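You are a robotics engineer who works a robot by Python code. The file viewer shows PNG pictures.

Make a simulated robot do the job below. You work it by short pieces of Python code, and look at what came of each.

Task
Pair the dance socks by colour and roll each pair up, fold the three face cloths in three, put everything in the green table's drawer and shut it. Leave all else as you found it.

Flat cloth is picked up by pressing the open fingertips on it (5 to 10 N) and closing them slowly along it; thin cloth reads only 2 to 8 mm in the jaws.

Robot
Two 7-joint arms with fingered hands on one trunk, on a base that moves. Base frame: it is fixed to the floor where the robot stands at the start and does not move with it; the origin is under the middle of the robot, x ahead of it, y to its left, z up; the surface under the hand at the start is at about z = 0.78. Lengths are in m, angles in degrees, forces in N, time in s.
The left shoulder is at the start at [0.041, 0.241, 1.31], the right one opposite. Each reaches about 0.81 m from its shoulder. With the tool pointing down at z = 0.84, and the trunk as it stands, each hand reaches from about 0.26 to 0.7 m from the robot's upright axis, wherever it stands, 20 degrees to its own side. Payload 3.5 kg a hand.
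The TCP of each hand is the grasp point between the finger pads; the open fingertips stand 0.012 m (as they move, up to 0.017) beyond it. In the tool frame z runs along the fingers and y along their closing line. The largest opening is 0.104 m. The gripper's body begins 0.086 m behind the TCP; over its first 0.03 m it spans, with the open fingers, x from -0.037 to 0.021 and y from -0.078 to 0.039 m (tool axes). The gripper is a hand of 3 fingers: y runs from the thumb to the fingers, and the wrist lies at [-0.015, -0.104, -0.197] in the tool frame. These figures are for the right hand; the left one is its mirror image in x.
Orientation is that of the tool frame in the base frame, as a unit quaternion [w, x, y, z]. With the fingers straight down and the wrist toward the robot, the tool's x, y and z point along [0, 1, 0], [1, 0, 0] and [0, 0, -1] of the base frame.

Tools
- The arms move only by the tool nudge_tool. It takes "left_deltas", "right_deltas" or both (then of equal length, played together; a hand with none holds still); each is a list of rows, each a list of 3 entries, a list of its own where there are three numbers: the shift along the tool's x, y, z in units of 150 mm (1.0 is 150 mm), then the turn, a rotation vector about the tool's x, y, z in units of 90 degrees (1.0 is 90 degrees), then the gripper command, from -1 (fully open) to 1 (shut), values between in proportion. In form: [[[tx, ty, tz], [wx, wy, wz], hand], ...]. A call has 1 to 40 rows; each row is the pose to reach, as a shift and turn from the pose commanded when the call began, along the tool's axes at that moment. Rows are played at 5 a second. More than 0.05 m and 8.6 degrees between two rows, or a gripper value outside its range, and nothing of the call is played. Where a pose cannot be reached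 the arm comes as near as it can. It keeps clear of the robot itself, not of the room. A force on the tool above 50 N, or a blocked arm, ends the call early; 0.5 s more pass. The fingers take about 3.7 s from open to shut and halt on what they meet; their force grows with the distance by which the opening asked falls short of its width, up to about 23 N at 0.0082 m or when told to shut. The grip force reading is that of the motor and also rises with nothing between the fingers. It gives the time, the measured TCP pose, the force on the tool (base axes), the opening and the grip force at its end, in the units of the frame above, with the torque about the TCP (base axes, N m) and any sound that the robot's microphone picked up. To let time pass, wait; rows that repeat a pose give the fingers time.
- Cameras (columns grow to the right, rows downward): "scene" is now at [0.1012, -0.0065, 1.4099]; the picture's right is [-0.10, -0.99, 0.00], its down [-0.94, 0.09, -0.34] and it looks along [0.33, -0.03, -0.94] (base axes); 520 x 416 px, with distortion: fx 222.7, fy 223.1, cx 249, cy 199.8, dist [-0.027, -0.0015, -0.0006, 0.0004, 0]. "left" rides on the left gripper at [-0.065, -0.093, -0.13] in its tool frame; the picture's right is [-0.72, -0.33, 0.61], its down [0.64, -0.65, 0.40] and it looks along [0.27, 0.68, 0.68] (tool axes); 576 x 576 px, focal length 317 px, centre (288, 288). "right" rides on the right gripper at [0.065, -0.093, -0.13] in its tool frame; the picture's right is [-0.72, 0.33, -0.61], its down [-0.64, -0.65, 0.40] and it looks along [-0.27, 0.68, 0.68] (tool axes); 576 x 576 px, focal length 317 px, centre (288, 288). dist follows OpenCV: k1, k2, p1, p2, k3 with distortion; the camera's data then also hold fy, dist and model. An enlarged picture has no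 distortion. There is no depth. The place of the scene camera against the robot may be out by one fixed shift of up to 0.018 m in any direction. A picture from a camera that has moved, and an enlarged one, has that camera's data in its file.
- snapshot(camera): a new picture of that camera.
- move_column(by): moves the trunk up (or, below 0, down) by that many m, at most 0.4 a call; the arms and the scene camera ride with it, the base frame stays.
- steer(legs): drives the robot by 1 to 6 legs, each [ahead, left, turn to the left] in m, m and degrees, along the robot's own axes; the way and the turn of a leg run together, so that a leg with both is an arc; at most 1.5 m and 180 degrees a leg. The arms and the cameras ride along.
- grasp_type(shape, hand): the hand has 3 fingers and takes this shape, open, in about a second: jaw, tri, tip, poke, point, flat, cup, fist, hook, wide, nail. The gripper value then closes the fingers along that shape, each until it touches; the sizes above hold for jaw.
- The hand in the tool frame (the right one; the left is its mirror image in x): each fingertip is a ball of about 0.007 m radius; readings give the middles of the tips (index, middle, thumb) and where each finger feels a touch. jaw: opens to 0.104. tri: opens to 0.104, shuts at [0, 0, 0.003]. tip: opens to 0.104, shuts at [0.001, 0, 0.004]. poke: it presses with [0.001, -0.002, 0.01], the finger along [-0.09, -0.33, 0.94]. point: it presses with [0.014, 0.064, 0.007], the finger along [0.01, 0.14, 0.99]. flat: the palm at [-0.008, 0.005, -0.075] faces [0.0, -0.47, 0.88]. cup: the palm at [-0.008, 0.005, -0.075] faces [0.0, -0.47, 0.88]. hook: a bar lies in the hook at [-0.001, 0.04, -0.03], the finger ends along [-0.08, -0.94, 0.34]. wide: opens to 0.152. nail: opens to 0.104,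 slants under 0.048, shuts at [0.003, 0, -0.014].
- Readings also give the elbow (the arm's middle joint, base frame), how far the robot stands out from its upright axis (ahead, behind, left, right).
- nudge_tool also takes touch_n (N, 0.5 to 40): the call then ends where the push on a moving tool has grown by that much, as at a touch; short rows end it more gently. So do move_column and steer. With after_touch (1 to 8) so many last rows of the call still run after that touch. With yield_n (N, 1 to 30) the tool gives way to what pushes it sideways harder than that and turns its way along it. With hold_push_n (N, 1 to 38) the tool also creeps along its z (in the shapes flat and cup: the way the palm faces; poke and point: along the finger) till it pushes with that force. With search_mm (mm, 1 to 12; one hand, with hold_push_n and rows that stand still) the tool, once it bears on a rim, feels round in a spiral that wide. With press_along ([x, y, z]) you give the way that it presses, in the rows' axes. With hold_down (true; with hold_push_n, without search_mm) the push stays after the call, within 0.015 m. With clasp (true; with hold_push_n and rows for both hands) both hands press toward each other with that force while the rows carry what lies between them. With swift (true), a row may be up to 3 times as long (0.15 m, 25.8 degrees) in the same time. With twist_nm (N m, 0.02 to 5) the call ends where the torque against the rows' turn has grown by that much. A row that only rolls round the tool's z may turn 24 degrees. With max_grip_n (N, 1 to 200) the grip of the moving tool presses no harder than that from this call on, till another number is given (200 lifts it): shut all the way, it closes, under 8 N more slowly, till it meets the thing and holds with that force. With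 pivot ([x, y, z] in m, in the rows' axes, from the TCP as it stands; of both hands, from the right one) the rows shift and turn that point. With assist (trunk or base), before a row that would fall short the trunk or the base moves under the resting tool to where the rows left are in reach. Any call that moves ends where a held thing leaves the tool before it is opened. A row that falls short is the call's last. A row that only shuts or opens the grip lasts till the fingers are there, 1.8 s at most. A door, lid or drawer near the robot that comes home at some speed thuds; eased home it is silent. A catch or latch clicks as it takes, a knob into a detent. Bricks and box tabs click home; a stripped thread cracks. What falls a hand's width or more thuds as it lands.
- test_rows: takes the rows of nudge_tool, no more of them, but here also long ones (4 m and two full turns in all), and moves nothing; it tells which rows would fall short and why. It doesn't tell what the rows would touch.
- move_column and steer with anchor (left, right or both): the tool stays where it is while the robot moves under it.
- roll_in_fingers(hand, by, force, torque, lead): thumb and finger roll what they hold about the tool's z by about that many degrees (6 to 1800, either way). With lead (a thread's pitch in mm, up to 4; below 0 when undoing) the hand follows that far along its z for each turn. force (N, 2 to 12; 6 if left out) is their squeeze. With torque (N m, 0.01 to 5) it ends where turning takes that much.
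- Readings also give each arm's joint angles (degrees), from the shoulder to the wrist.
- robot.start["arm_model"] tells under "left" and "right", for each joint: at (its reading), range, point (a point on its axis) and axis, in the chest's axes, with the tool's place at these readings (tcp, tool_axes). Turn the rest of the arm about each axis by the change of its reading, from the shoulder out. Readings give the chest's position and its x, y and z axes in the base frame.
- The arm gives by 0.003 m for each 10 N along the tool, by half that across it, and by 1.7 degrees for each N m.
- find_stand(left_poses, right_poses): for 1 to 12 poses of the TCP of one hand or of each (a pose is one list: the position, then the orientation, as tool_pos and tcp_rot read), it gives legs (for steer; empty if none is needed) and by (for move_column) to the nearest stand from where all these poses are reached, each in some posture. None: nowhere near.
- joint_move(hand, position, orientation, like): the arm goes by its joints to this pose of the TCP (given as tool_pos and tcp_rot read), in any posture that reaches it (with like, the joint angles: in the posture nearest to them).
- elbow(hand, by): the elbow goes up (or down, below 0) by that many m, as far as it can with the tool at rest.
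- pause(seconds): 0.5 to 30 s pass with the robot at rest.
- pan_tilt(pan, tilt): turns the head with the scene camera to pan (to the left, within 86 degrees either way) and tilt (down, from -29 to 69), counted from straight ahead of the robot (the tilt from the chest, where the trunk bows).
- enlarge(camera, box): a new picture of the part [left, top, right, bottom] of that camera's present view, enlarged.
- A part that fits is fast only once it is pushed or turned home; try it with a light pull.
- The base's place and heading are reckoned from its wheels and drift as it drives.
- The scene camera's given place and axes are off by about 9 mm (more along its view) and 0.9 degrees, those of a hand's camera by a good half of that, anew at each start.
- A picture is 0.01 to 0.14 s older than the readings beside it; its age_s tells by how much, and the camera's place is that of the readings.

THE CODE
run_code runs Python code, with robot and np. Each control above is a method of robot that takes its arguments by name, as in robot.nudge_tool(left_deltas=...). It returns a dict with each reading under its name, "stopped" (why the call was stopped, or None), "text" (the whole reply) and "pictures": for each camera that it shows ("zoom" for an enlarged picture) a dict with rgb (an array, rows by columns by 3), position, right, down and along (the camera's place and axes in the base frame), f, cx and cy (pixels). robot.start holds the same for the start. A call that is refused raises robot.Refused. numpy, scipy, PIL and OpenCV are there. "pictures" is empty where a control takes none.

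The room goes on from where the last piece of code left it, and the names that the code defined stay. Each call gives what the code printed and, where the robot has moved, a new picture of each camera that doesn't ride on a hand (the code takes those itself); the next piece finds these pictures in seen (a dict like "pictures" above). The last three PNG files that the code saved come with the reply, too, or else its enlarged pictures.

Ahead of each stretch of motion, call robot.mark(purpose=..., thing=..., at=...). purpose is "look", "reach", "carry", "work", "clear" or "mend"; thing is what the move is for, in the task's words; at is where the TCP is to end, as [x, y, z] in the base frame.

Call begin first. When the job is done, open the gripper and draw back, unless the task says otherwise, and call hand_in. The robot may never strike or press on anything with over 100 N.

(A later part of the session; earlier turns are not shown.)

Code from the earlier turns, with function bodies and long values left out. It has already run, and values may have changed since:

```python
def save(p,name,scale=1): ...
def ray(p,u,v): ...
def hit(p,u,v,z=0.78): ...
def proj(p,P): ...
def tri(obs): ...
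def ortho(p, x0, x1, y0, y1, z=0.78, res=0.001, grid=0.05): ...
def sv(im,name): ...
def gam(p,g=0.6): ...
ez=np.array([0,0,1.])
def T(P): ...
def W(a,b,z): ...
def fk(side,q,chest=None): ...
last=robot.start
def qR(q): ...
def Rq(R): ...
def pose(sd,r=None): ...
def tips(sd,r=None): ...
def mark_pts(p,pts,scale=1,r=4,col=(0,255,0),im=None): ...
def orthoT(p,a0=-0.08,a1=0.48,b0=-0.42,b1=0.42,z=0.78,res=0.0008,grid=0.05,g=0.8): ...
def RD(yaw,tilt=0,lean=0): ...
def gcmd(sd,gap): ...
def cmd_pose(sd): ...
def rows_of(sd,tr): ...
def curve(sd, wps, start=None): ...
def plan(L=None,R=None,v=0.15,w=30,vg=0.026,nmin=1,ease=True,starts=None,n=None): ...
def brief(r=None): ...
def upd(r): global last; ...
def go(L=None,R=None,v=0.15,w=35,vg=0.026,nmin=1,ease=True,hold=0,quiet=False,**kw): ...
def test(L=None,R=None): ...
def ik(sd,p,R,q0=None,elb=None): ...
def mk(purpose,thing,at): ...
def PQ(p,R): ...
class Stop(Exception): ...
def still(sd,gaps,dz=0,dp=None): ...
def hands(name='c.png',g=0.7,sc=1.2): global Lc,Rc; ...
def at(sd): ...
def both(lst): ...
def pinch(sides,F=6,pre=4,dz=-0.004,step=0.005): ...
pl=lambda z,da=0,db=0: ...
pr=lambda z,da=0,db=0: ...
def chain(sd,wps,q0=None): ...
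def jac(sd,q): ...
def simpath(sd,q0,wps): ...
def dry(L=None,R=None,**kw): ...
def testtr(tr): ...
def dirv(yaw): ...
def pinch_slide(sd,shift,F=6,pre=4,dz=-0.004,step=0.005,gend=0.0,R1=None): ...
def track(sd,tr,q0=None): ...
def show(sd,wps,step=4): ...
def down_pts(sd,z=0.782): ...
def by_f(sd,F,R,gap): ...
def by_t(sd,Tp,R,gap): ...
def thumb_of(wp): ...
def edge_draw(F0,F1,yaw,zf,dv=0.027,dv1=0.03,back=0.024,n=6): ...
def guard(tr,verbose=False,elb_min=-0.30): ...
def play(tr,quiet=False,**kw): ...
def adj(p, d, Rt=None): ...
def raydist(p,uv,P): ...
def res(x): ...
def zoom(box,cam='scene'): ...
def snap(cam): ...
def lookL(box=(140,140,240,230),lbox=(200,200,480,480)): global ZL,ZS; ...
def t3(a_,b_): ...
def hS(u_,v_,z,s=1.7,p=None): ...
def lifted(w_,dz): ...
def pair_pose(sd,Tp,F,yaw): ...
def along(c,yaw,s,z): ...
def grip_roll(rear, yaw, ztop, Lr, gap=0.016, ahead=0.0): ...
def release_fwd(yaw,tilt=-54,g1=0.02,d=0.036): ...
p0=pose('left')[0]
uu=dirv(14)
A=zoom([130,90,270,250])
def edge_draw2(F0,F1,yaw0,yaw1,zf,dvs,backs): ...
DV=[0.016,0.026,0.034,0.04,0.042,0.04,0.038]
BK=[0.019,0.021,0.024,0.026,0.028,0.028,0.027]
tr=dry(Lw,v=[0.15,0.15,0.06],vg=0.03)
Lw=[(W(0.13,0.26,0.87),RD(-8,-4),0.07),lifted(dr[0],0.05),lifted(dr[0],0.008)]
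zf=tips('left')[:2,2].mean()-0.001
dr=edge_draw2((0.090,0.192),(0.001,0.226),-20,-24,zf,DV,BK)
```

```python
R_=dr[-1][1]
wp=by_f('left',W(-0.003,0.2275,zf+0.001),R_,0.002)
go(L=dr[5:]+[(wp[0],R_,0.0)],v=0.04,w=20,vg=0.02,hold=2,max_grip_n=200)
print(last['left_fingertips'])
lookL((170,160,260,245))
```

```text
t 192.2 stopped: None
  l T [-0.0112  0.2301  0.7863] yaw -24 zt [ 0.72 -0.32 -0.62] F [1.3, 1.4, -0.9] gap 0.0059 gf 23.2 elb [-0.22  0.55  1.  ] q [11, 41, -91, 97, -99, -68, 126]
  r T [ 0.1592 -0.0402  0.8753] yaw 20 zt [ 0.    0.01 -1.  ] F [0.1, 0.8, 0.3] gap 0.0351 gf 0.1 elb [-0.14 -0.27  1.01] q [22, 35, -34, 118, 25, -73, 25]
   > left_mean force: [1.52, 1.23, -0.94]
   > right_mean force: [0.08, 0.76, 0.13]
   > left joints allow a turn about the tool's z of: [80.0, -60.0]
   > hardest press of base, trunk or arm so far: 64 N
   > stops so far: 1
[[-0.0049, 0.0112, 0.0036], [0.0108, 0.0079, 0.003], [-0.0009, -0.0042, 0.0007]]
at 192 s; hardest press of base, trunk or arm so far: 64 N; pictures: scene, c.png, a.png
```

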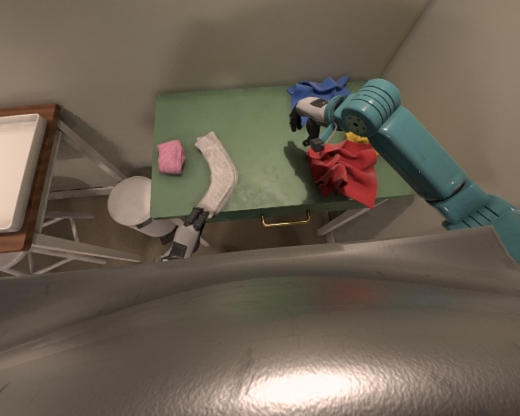

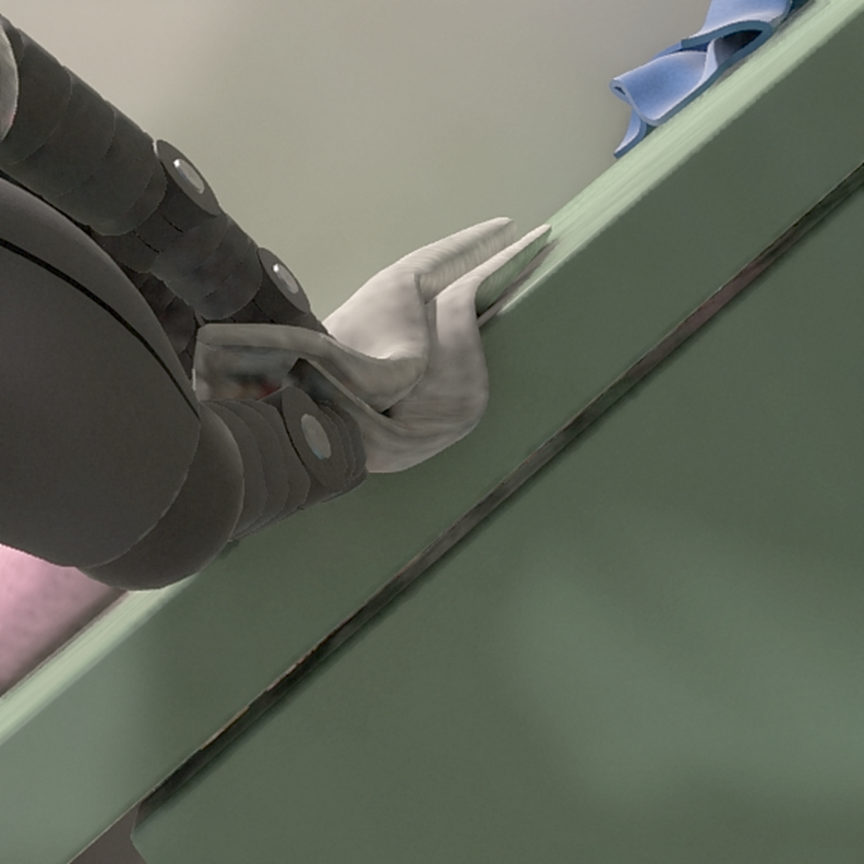

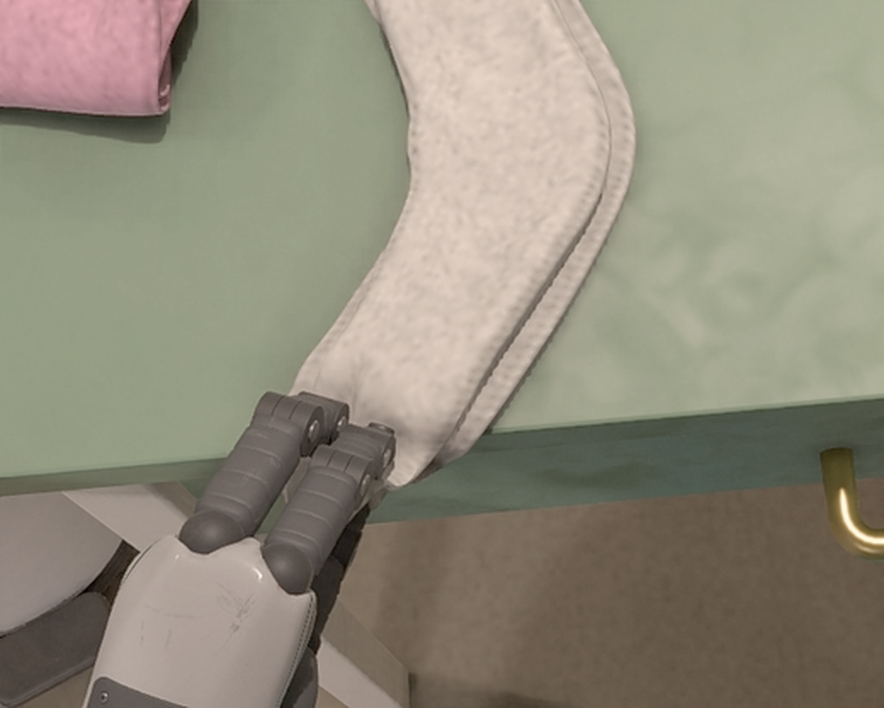

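```python
p0=pose('left')[0]*[1,1,0];uu=dirv(-25)
Lw=[(p0+uu*0.002+ez*0.80,RD(-24,42),0),(p0+uu*0.01+ez*0.812,RD(-24,22),0),(p0+uu*0.024+ez*0.819,RD(-25,-5),0),(p0+uu*0.044+ez*0.821,RD(-25,-32),0),(p0+uu*0.064+ez*0.816,RD(-25,-54),0)]
tr=dry(Lw,v=0.05,w=32);testtr(tr);play(tr)
lookL((170,150,260,235))
```

```text
left n 18 elbow b 0.41..0.58 zmin 1.01 wrist amax 0.14 bmin 0.18 zmin 0.84 cam zmin 0.806 err 0.000 qmin [  11   12  -91   78  -95 -100   37] qmax [ 54  48 -74 131  59 -57 123]
every row is in reach
t 196.4 stopped: None
  l T [0.0467 0.2025 0.816 ] yaw -25 zt [-0.73  0.34 -0.59] F [0.4, -0.1, 3.3] gap 0.0025 gf 23.0 elb [-0.01  0.41  1.05] q [53, 12, -74, 78, 59, -100, 37]
  r T [ 0.1592 -0.0401  0.8753] yaw 20 zt [ 0.    0.01 -1.  ] F [0.0, 0.5, 0.3] gap 0.0351 gf 0.1 elb [-0.14 -0.27  1.01] q [22, 35, -34, 118, 25, -73, 25]
   > left joints allow a turn about the tool's z of: [70.0, -80.0]
   > hardest press of base, trunk or arm so far: 64 N
   > stops so far: 1
at 196 s; hardest press of base, trunk or arm so far: 64 N; pictures: scene, c.png, a.png
```

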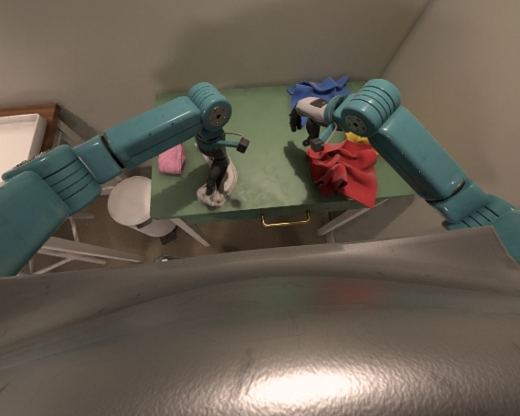

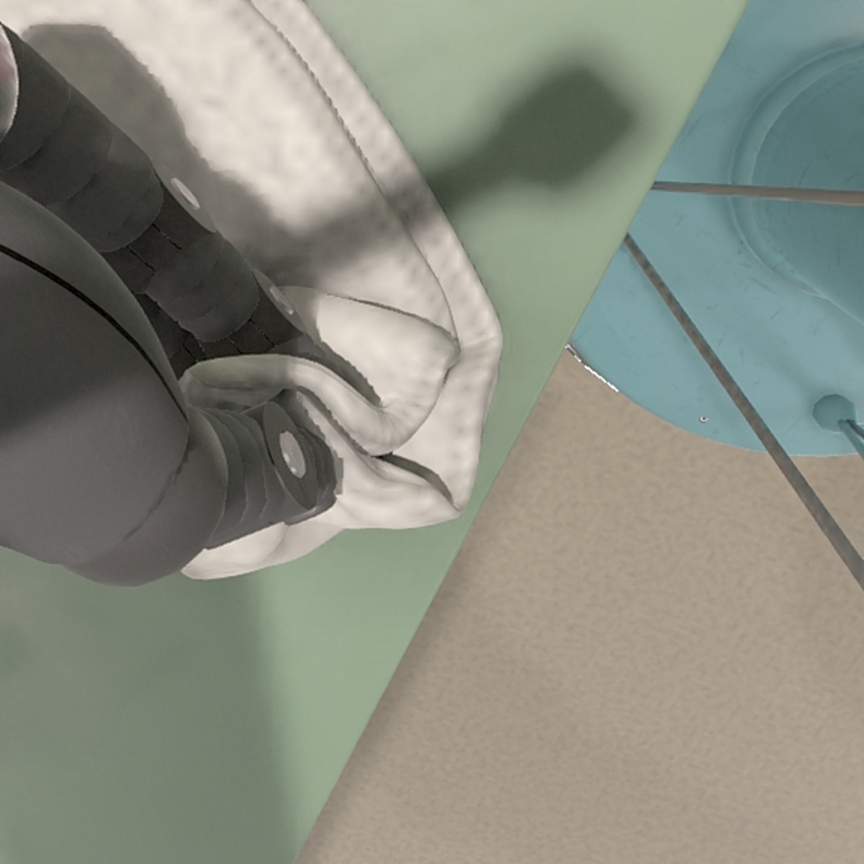

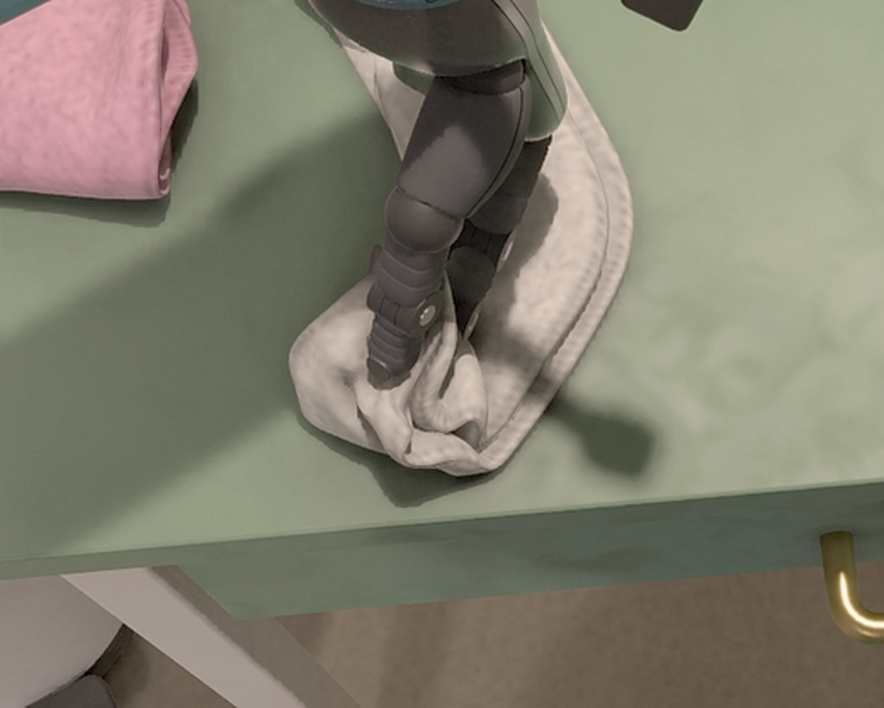

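```python
p0=pose('left')[0];uu=dirv(-26)
R_=RD(-26,-52);p1=p0+uu*0.017+ez*0.002;yv=R_[:,1]
Lw=[(p0+uu*0.003+ez*0.004,R_,0),(p1,R_,0),(p1-yv*0.006,R_,0.014),(p1-yv*0.006+uu*0.034-ez*0.002,RD(-26,-46),0.018),(p1+uu*0.036+ez*0.035,RD(-26,-26),0.032)]
tr=dry(Lw,v=0.05,w=32,vg=0.02);testtr(tr);play(tr)
lookL((170,150,260,235),(200,200,520,520))
```

```text
left n 14 elbow b 0.39..0.45 zmin 1.05 wrist amax 0.16 bmin 0.17 zmin 1.02 cam zmin 0.971 err 0.000 qmin [  53    9  -74   74   44 -100   34] qmax [ 56  20 -72 101  58 -89  45]
every row is in reach
t 199.7 stopped: None
  l T [0.0942 0.1796 0.8537] yaw -26 zt [-0.4   0.19 -0.9 ] F [0.2, 0.2, 2.5] gap 0.0302 gf 0.1 elb [-0.01  0.45  1.06] q [54, 21, -73, 101, 45, -89, 45]
  r T [ 0.1593 -0.0403  0.8753] yaw 20 zt [ 0.    0.01 -1.  ] F [0.3, 0.6, 0.5] gap 0.0351 gf 0.0 elb [-0.14 -0.27  1.01] q [22, 35, -34, 118, 25, -73, 25]
   > left joints allow a turn about the tool's z of: [110.0, -120.0]
   > hardest press of base, trunk or arm so far: 64 N
   > stops so far: 1
at 200 s; hardest press of base, trunk or arm so far: 64 N; pictures: scene, c.png, a.png
```

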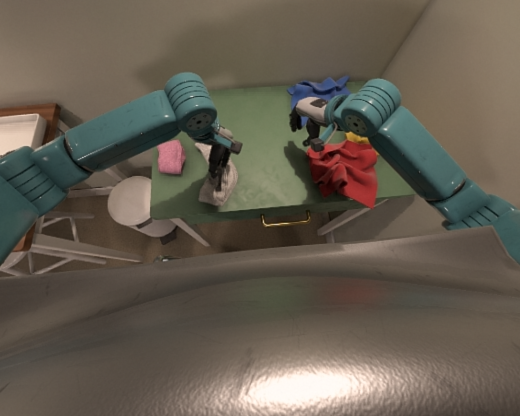

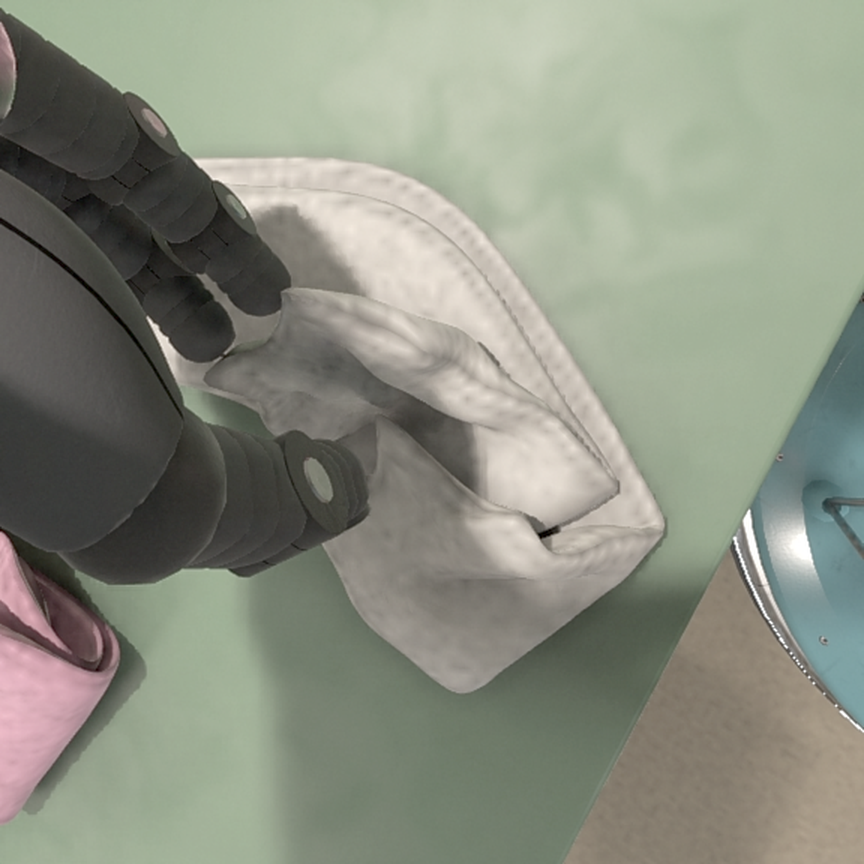

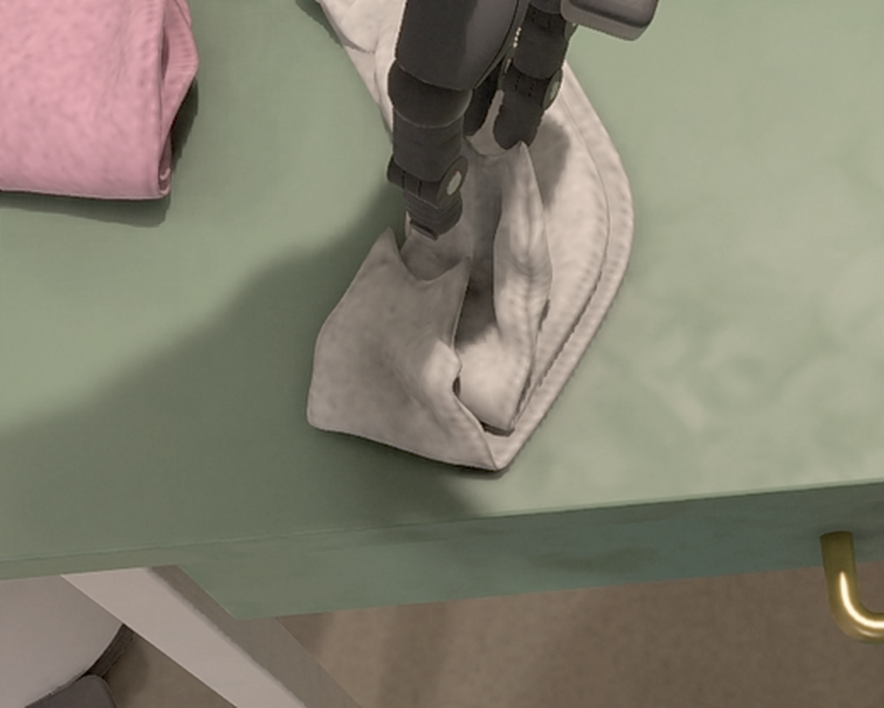

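```python
t3((288,291),(523,143));t3((378,418),(468,260));t3((664,525),(500,470));t3((462,692),(309,421));t3((618,488),(510,433));t3((525,520),(455,355));t3((465,335),(550,275))
print([T(x).round(4) for x in tips('left')])
print(hS(390,229,0.82))
Rc=snap('right');save(gam(Rc,.6),'b.png',1.2)
```

```text
[0.0989 0.1646 0.8445] [0.0004 0.0004]
[0.0771 0.1868 0.8109] [0.0005 0.0005]
[0.0127 0.1817 0.7914] [0.0014 0.0014]
[0.0346 0.2416 0.7911] [0.0014 0.0014]
[0.0243 0.1783 0.7929] [0.0008 0.0008]
[0.0396 0.1894 0.8232] [0.0022 0.0022]
[0.0665 0.1602 0.8175] [0.0012 0.0012]
[array([0.1078, 0.166 , 0.8409]), array([0.1162, 0.1814, 0.8398]), array([0.074 , 0.1893, 0.8626])]
[0.0862 0.2101 0.82  ]
at 200 s; hardest press of base, trunk or arm so far: 64 N; pictures: b.png
```

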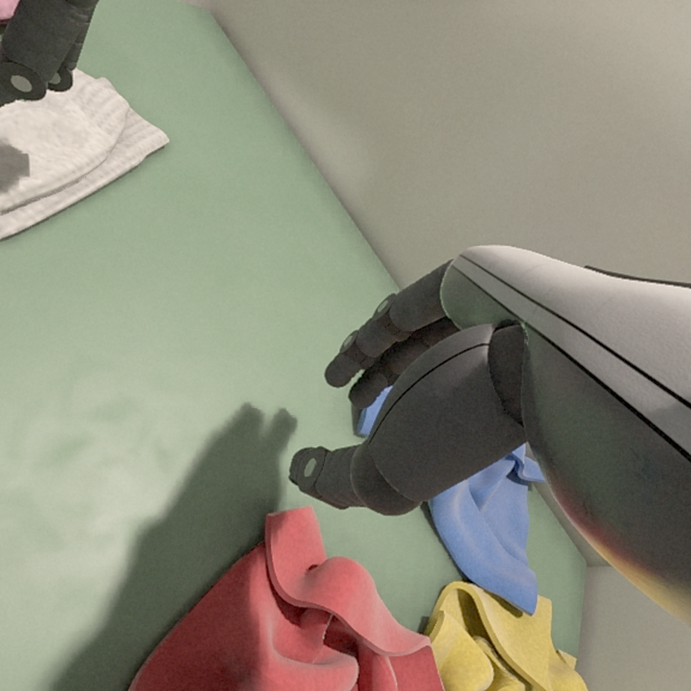

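```python
C=(0.024,0.211);yaw=-26
o1=pair_pose('left',along(C,yaw,0.045,0.856),along(C,yaw,0.122,0.835),yaw)
o2=pair_pose('left',along(C,yaw,0.004,0.836),along(C,yaw,0.121,0.82),yaw)
print(o1[2],o2[2])
mk('reach','white sock pair',along(C,yaw,0.03,0.797))
tr=dry([o1,o2],v=0.08,w=32,vg=0.028);testtr(tr);play(tr)
lookL((170,140,260,225),(200,200,520,520))
```

```text
0.06451227975693968 0.10278894952534723
left n 14 elbow b 0.45..0.50 zmin 1.04 wrist amax 0.09 bmin 0.20 zmin 1.04 cam zmin 0.972 err 0.000 qmin [ 45  21 -77 101  22 -88  45] qmax [ 54  30 -73 115  44 -76  54]
every row is in reach
t 203.0 stopped: None
  l T [0.082  0.183  0.8313] yaw -26 zt [-0.12  0.07 -0.99] F [0.4, -0.2, 1.5] gap 0.0962 gf 0.1 elb [-0.06  0.5   1.04] q [44, 30, -77, 115, 22, -77, 53]
  r T [ 0.1593 -0.0402  0.8752] yaw 20 zt [ 0.    0.01 -1.  ] F [0.1, 0.5, 0.1] gap 0.0351 gf 0.1 elb [-0.14 -0.27  1.01] q [22, 35, -34, 118, 25, -73, 25]
   > left joints allow a turn about the tool's z of: [210.0, -120.0]
   > hardest press of base, trunk or arm so far: 64 N
   > stops so far: 1
at 203 s; hardest press of base, trunk or arm so far: 64 N; pictures: scene, c.png, a.png
```

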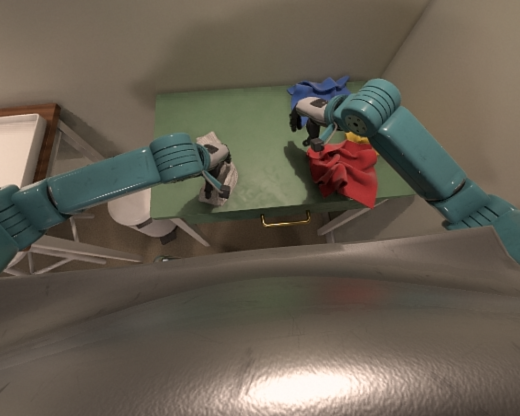

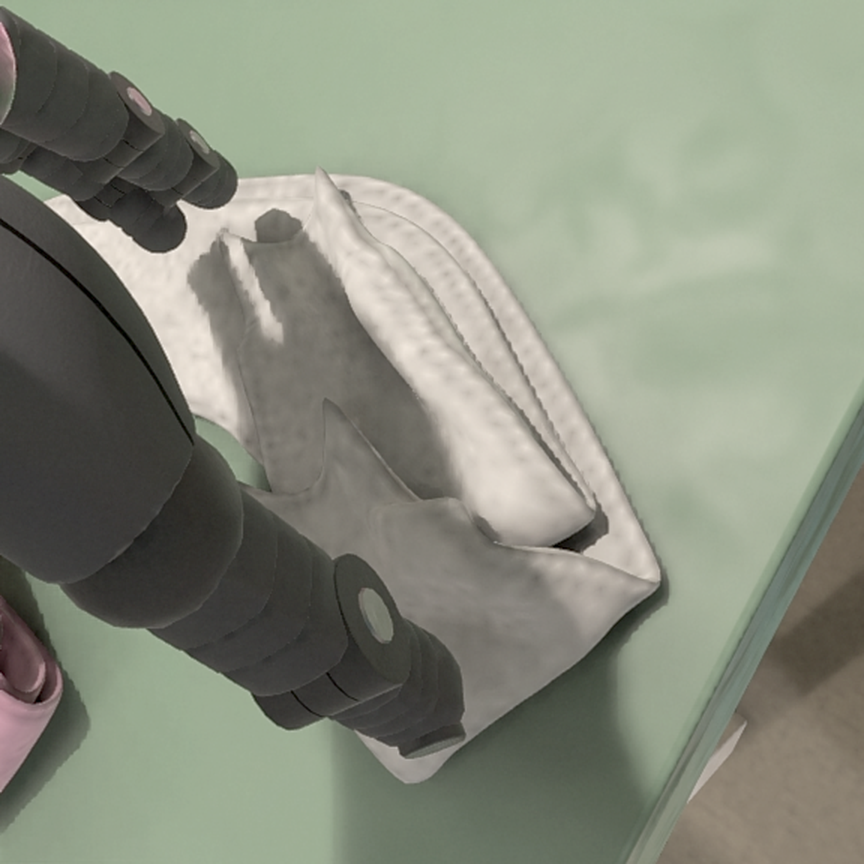

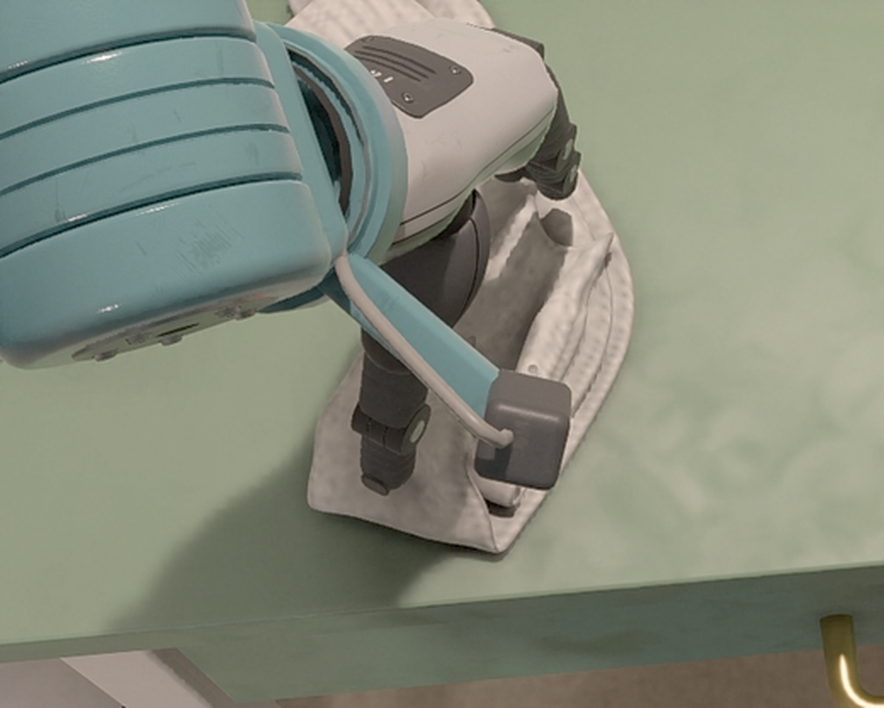

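```python
t3((320,168),(612,233));t3((225,232),(535,197));t3((275,243),(566,247));t3((595,512),(514,505))
print([T(x).round(4) for x in tips('left')])
```

```text
[0.1157 0.138  0.8019] [0.0013 0.0013]
[0.1316 0.1628 0.8031] [0.0006 0.0006]
[0.1115 0.1566 0.8065] [0.0025 0.0025]
[0.021  0.1754 0.8126] [0.0004 0.0004]
[array([0.13  , 0.1532, 0.8203]), array([0.1376, 0.1675, 0.8197]), array([0.0286, 0.2085, 0.838 ])]
at 203 s; hardest press of base, trunk or arm so far: 64 N; pictures: none, as the robot has not moved
```

```python
yaw=-26
w1=pair_pose('left',W(0.032,0.2035,0.816),W(0.135,0.153,0.797),yaw)
w2=pair_pose('left',W(0.008,0.215,0.791),W(0.113,0.164,0.7955),yaw)
w3=pair_pose('left',W(0.011,0.213,0.7895),W(0.074,0.182,0.797),yaw)
print(w1[2],w2[2],w3[2])
mk('work','white sock pair',w3[0])
tr=dry([w1,w2,w3],v=0.04,w=25,vg=0.022);testtr(tr);play(tr)
print([T(x).round(4) for x in tips('left')])
lookL((170,140,260,225),(200,200,520,520))
```

```text
0.10097636858805698 0.10151700954756403 0.055312958164091354
left n 19 elbow b 0.49..0.54 zmin 1.02 wrist amax 0.03 bmin 0.22 zmin 0.98 cam zmin 0.915 err 0.000 qmin [ 30  28 -81 110  -7 -76  53] qmax [ 44  38 -77 121  22 -64  64]
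every row is in reach
t 207.9 stopped: None
  l T [0.0422 0.1967 0.7955] yaw -26 zt [ 0.09 -0.05 -0.99] F [1.0, -0.1, 1.5] gap 0.0514 gf 0.0 elb [-0.13  0.53  1.02] q [30, 38, -81, 121, -8, -64, 64]
  r T [ 0.1592 -0.0402  0.8753] yaw 20 zt [ 0.    0.01 -1.  ] F [0.1, 0.5, 0.2] gap 0.0351 gf 0.0 elb [-0.14 -0.27  1.01] q [22, 35, -34, 118, 25, -73, 25]
   > left_touch: [-, -, [-0.0039, -0.0369, 0.0122]]
   > left joints allow a turn about the tool's z of: [70.0, -90.0]
   > hardest press of base, trunk or arm so far: 64 N
   > stops so far: 1
[array([0.0704, 0.1762, 0.7945]), array([0.0782, 0.1907, 0.7951]), array([0.0139, 0.2108, 0.7885])]
at 208 s; hardest press of base, trunk or arm so far: 64 N; pictures: scene, c.png, a.png
```

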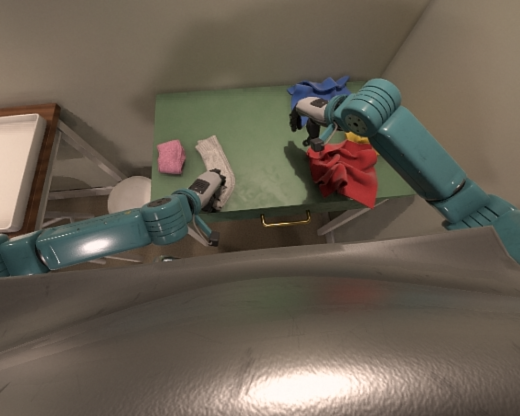

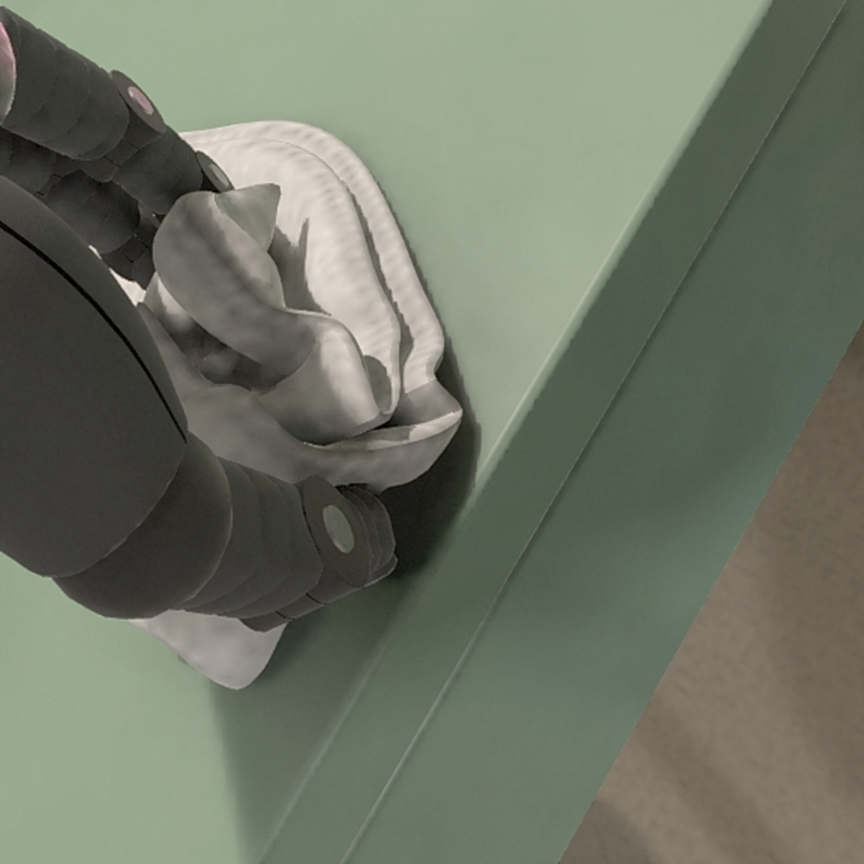

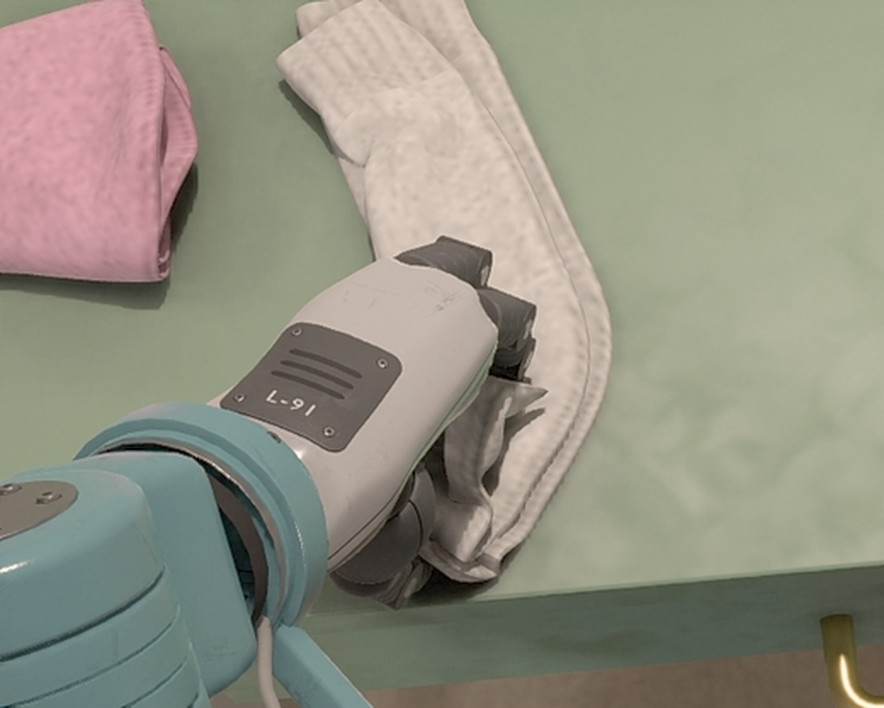

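```python
w4=pair_pose('left',W(0.022,0.208,0.790),W(0.050,0.194,0.799),yaw)
w5=by_t('left',W(0.025,0.2065,0.791),RD(yaw,20),0.009)
print(w4[2])
go(L=[w4,w5],v=0.03,vg=0.02,hold=1,max_grip_n=8)
print([T(x).round(4) for x in tips('left')])
lookL((170,140,260,225),(200,200,480,480))
```

```text
0.017271531882298373
t 211.5 stopped: None
  l T [0.0352 0.2023 0.7981] yaw -26 zt [ 0.31 -0.15 -0.94] F [1.4, 0.7, 0.0] gap 0.0115 gf 0.0 elb [-0.17  0.55  1.02] q [21, 42, -81, 120, -34, -54, 76]
  r T [ 0.1592 -0.0402  0.8753] yaw 20 zt [ 0.    0.01 -1.  ] F [0.3, 0.4, 0.3] gap 0.0351 gf 0.1 elb [-0.14 -0.27  1.01] q [22, 35, -34, 118, 25, -73, 25]
   > left joints allow a turn about the tool's z of: [100.0, -100.0]
   > hardest press of base, trunk or arm so far: 64 N
   > stops so far: 1
[array([0.0443, 0.1918, 0.7982]), array([0.0519, 0.2062, 0.8006]), array([0.0262, 0.2065, 0.7928])]
at 212 s; hardest press of base, trunk or arm so far: 64 N; pictures: scene, c.png, a.png
```

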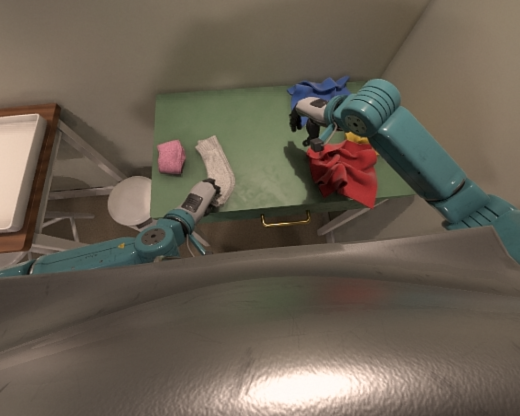

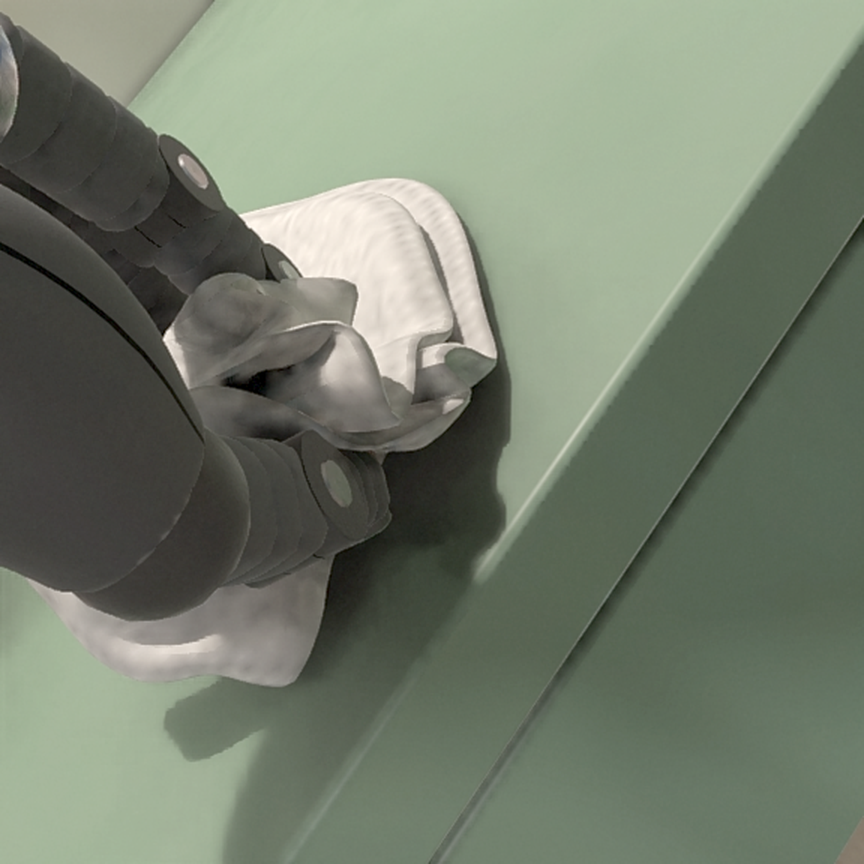

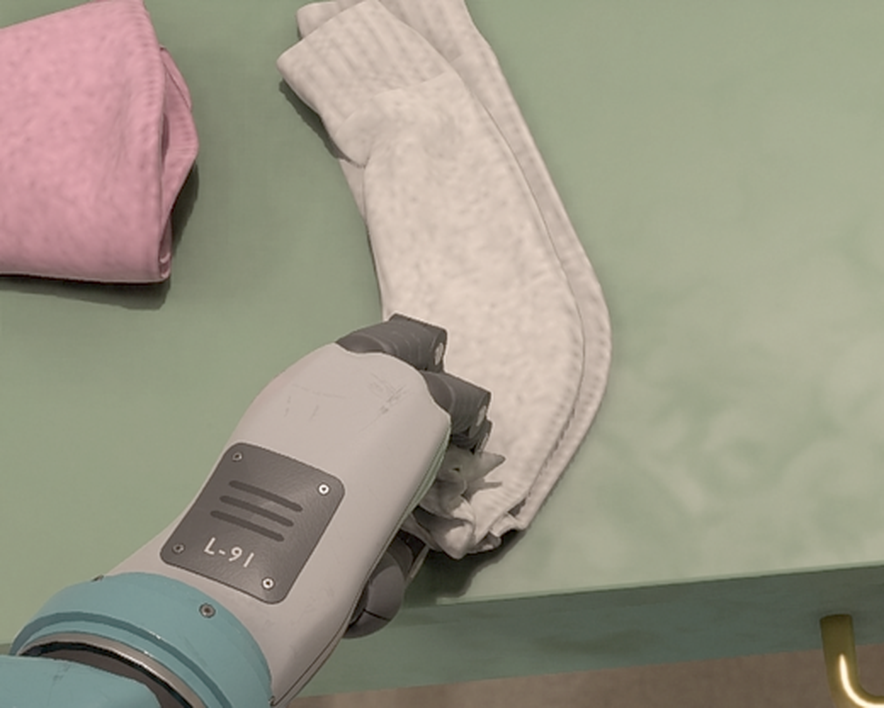

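```python
g=0.004
Lw=[(W(0.0352,0.2023,0.799),RD(-26,20),g),(W(0.039,0.2005,0.816),RD(-25,0),g),(W(0.048,0.196,0.824),RD(-22,-28),g),(W(0.066,0.189,0.817),RD(-16,-55),g)]
tr=dry(Lw,v=0.05,w=32,vg=0.012);testtr(tr);play(tr,max_grip_n=8)
lookL((170,140,260,225),(200,200,480,480))
```

```text
left n 15 elbow b 0.39..0.55 zmin 1.02 wrist amax 0.17 bmin 0.18 zmin 0.95 cam zmin 0.888 err 0.000 qmin [  21    8  -81   70  -34 -100   40] qmax [ 53  42 -70 124  58 -54  76]
every row is in reach
t 216.9 stopped: None
  l T [0.0657 0.189  0.817 ] yaw -16 zt [-0.79  0.23 -0.57] F [1.1, -0.3, 2.9] gap 0.0029 gf 0.0 elb [-0.01  0.39  1.05] q [53, 8, -69, 70, 58, -100, 40]
  r T [ 0.1592 -0.0402  0.8753] yaw 20 zt [ 0.    0.01 -1.  ] F [-0.1, 0.5, 0.5] gap 0.0351 gf 0.0 elb [-0.14 -0.27  1.01] q [22, 35, -34, 118, 25, -73, 25]
   > left joints allow a turn about the tool's z of: [70.0, -70.0]
   > hardest press of base, trunk or arm so far: 64 N
   > stops so far: 1
at 217 s; hardest press of base, trunk or arm so far: 64 N; pictures: scene, c.png, a.png
```

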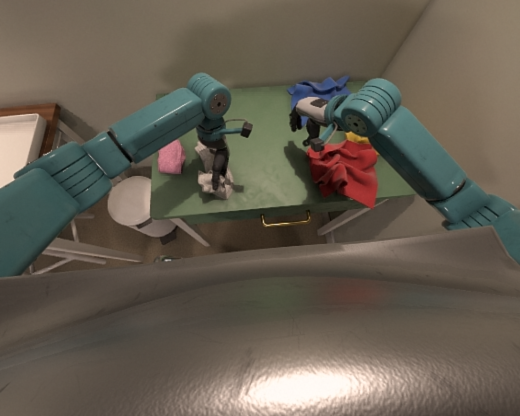

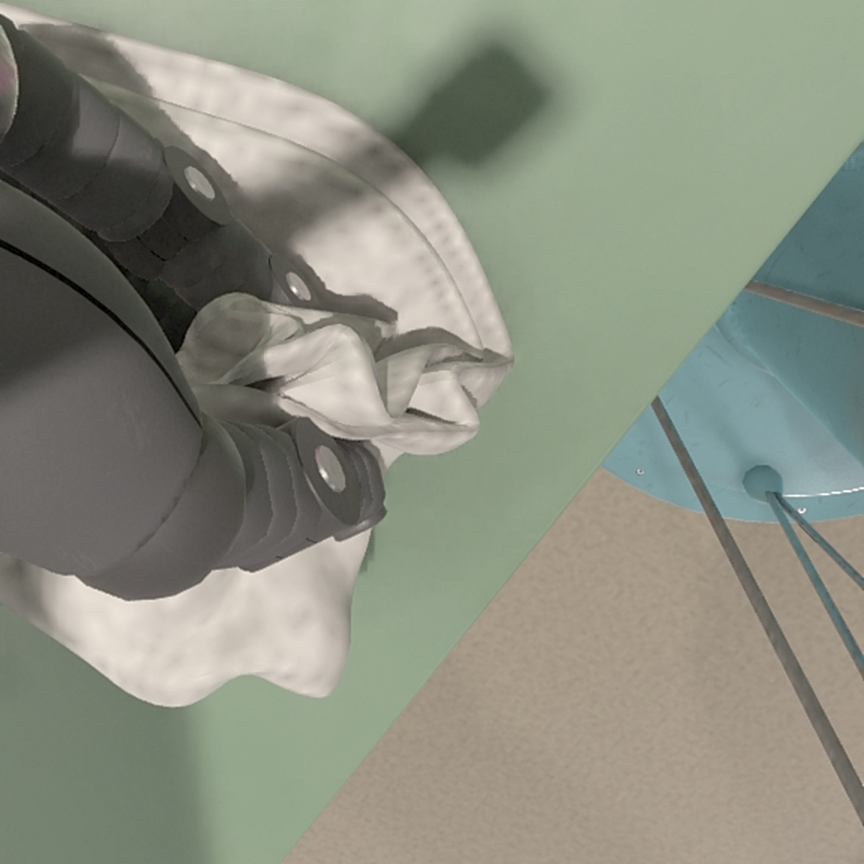

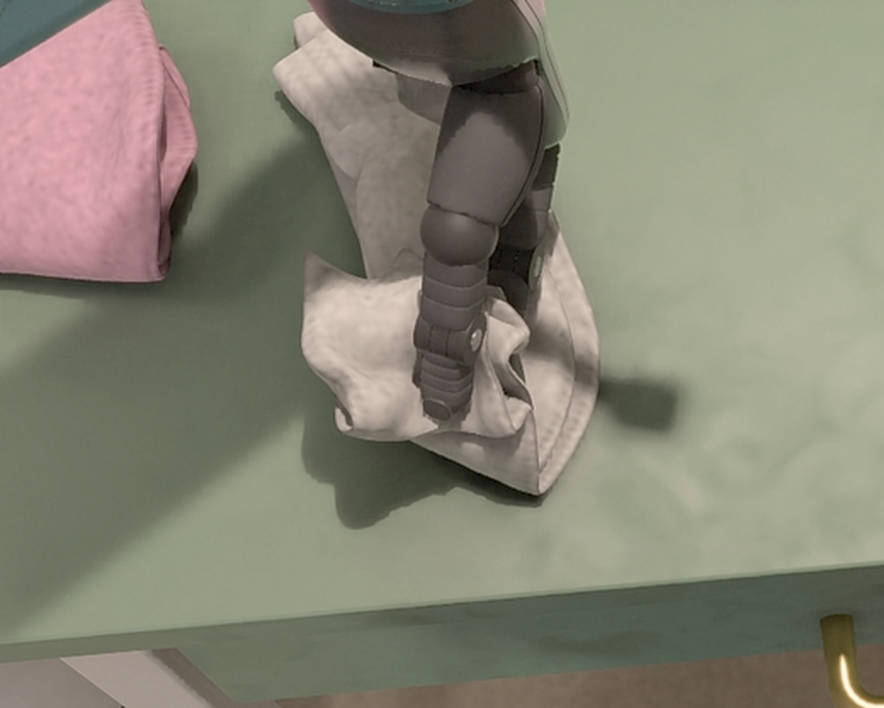

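```python
p1=W(0.078,0.178,0.819);uu=dirv(-5)
Lw=[(W(0.07,0.184,0.82),RD(-18,-55),0.004),(p1,RD(-20,-55),0.004),(p1+uu*0.003+ez*0.002,RD(-20,-54),0.017),(p1+uu*0.04-ez*0.002,RD(-14,-46),0.019),(p1+uu*0.056+ez*0.03,RD(-8,-28),0.03)]
tr=dry(Lw,v=0.05,w=32,vg=0.02);testtr(tr);play(tr)
lookL((170,140,260,225),(200,200,520,520))
A=zoom([130,90,290,250]);sv(orthoT(A,-0.04,0.30,0.08,0.40,z=0.795,res=0.0004),'o.png')
```

```text
left n 14 elbow b 0.37..0.43 zmin 1.05 wrist amax 0.19 bmin 0.16 zmin 1.02 cam zmin 0.970 err 0.000 qmin [  54    4  -70   64   43 -101   34] qmax [ 56  15 -68  89  58 -91  55]
every row is in reach
t 220.2 stopped: None
  l T [0.1339 0.1732 0.8496] yaw -8 zt [-0.47  0.07 -0.88] F [1.1, -0.7, 1.5] gap 0.0292 gf 0.0 elb [-0.01  0.43  1.06] q [55, 16, -69, 89, 43, -91, 55]
  r T [ 0.1592 -0.0402  0.8752] yaw 20 zt [ 0.    0.01 -1.  ] F [0.2, 0.6, 0.2] gap 0.0351 gf 0.0 elb [-0.14 -0.27  1.01] q [22, 35, -34, 118, 25, -73, 25]
   > left joints allow a turn about the tool's z of: [100.0, -90.0]
   > hardest press of base, trunk or arm so far: 64 N
   > stops so far: 1
at 221 s; hardest press of base, trunk or arm so far: 64 N; pictures: scene, c.png, a.png, o.png
```

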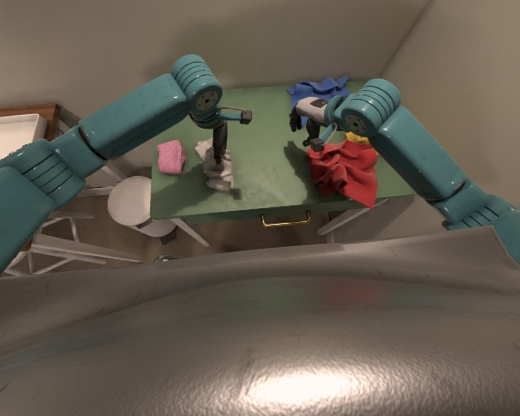

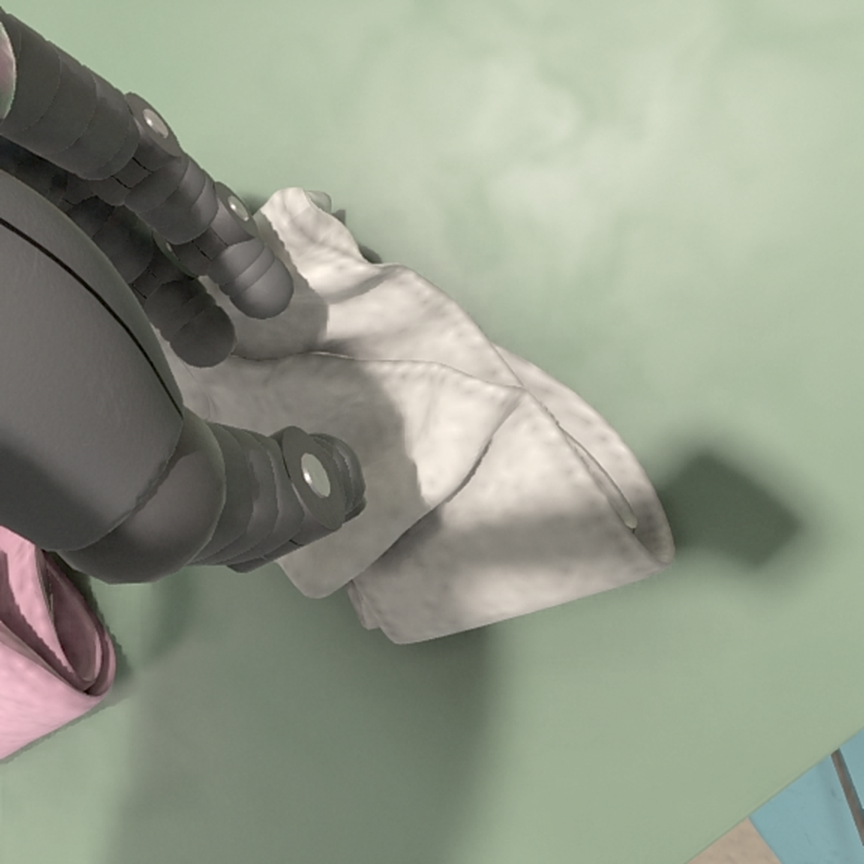

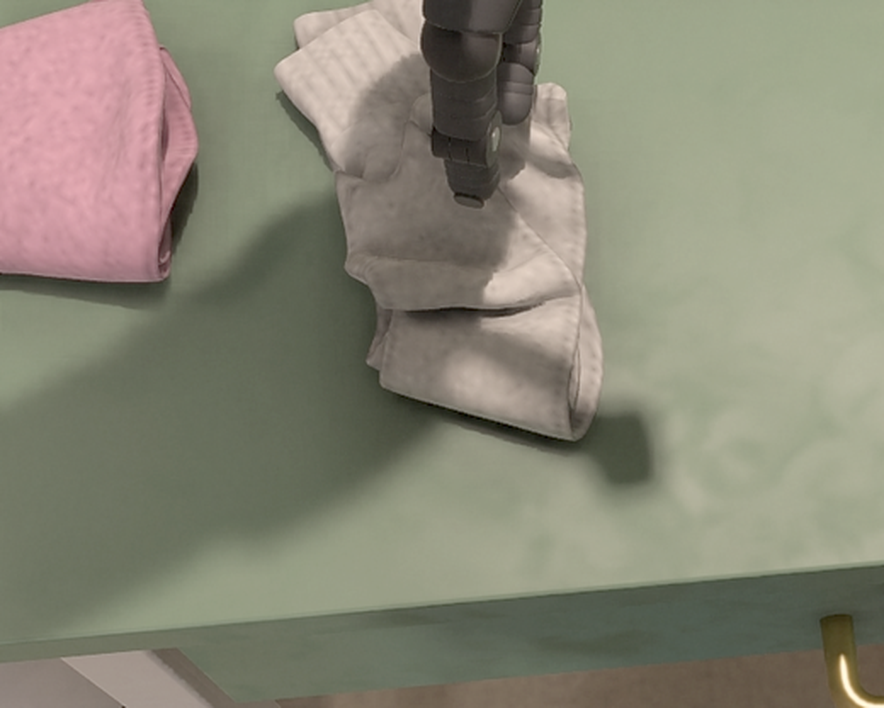

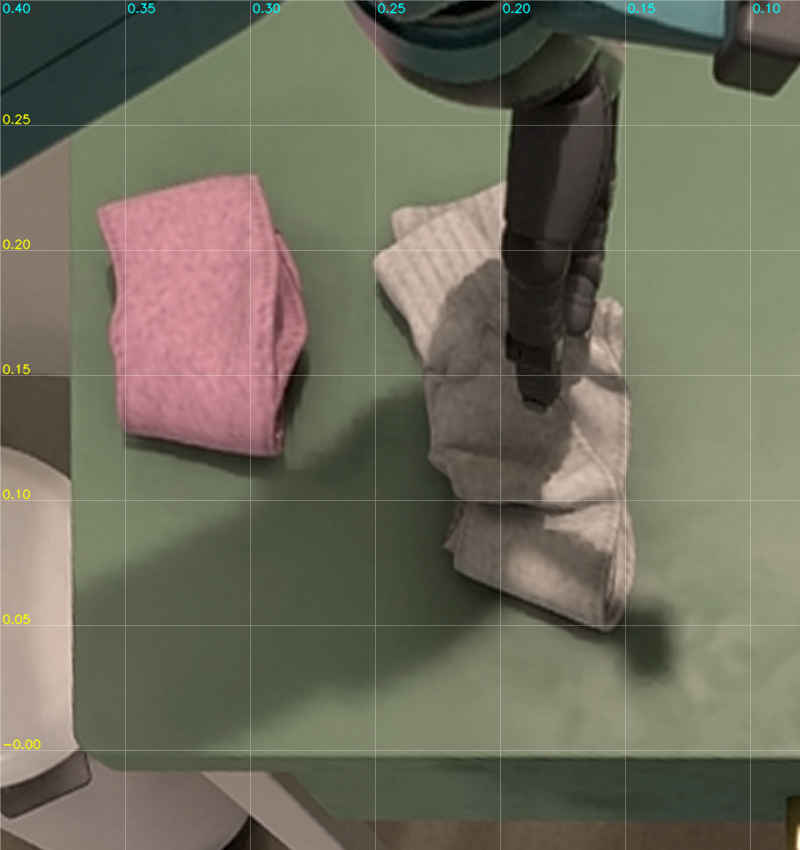

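```python
mk('mend','white sock pair',W(0.19,0.185,0.80))
yaw=0
o=pair_pose('left',W(0.155,0.185,0.846),W(0.212,0.185,0.822),yaw)
print(o[2],np.degrees(np.arcsin(o[1][2,1])))
tr=dry([o],v=0.06,w=32,vg=0.02);testtr(tr);play(tr)
lookL((170,110,260,205),(160,160,480,480))
```

```text
0.046546584384264955 -22.83365417791755
left n 6 elbow b 0.42..0.43 zmin 1.06 wrist amax 0.17 bmin 0.19 zmin 1.06 cam zmin 0.992 err 0.000 qmin [ 55  15 -69  81  38 -90  55] qmax [ 55  16 -68  89  43 -85  58]
every row is in reach
t 222.2 stopped: None
  l T [0.1853 0.185  0.8364] yaw 0 zt [-0.39 -0.   -0.92] F [0.3, -0.7, 1.5] gap 0.0454 gf 0.1 elb [-0.    0.42  1.06] q [55, 14, -67, 81, 38, -85, 58]
  r T [ 0.1592 -0.0402  0.8753] yaw 20 zt [ 0.    0.01 -1.  ] F [0.1, 0.5, 0.5] gap 0.0351 gf 0.0 elb [-0.14 -0.27  1.01] q [22, 35, -34, 118, 25, -73, 25]
   > left joints allow a turn about the tool's z of: [90.0, -70.0]
   > hardest press of base, trunk or arm so far: 64 N
   > stops so far: 1
at 222 s; hardest press of base, trunk or arm so far: 64 N; pictures: scene, c.png, a.png
```

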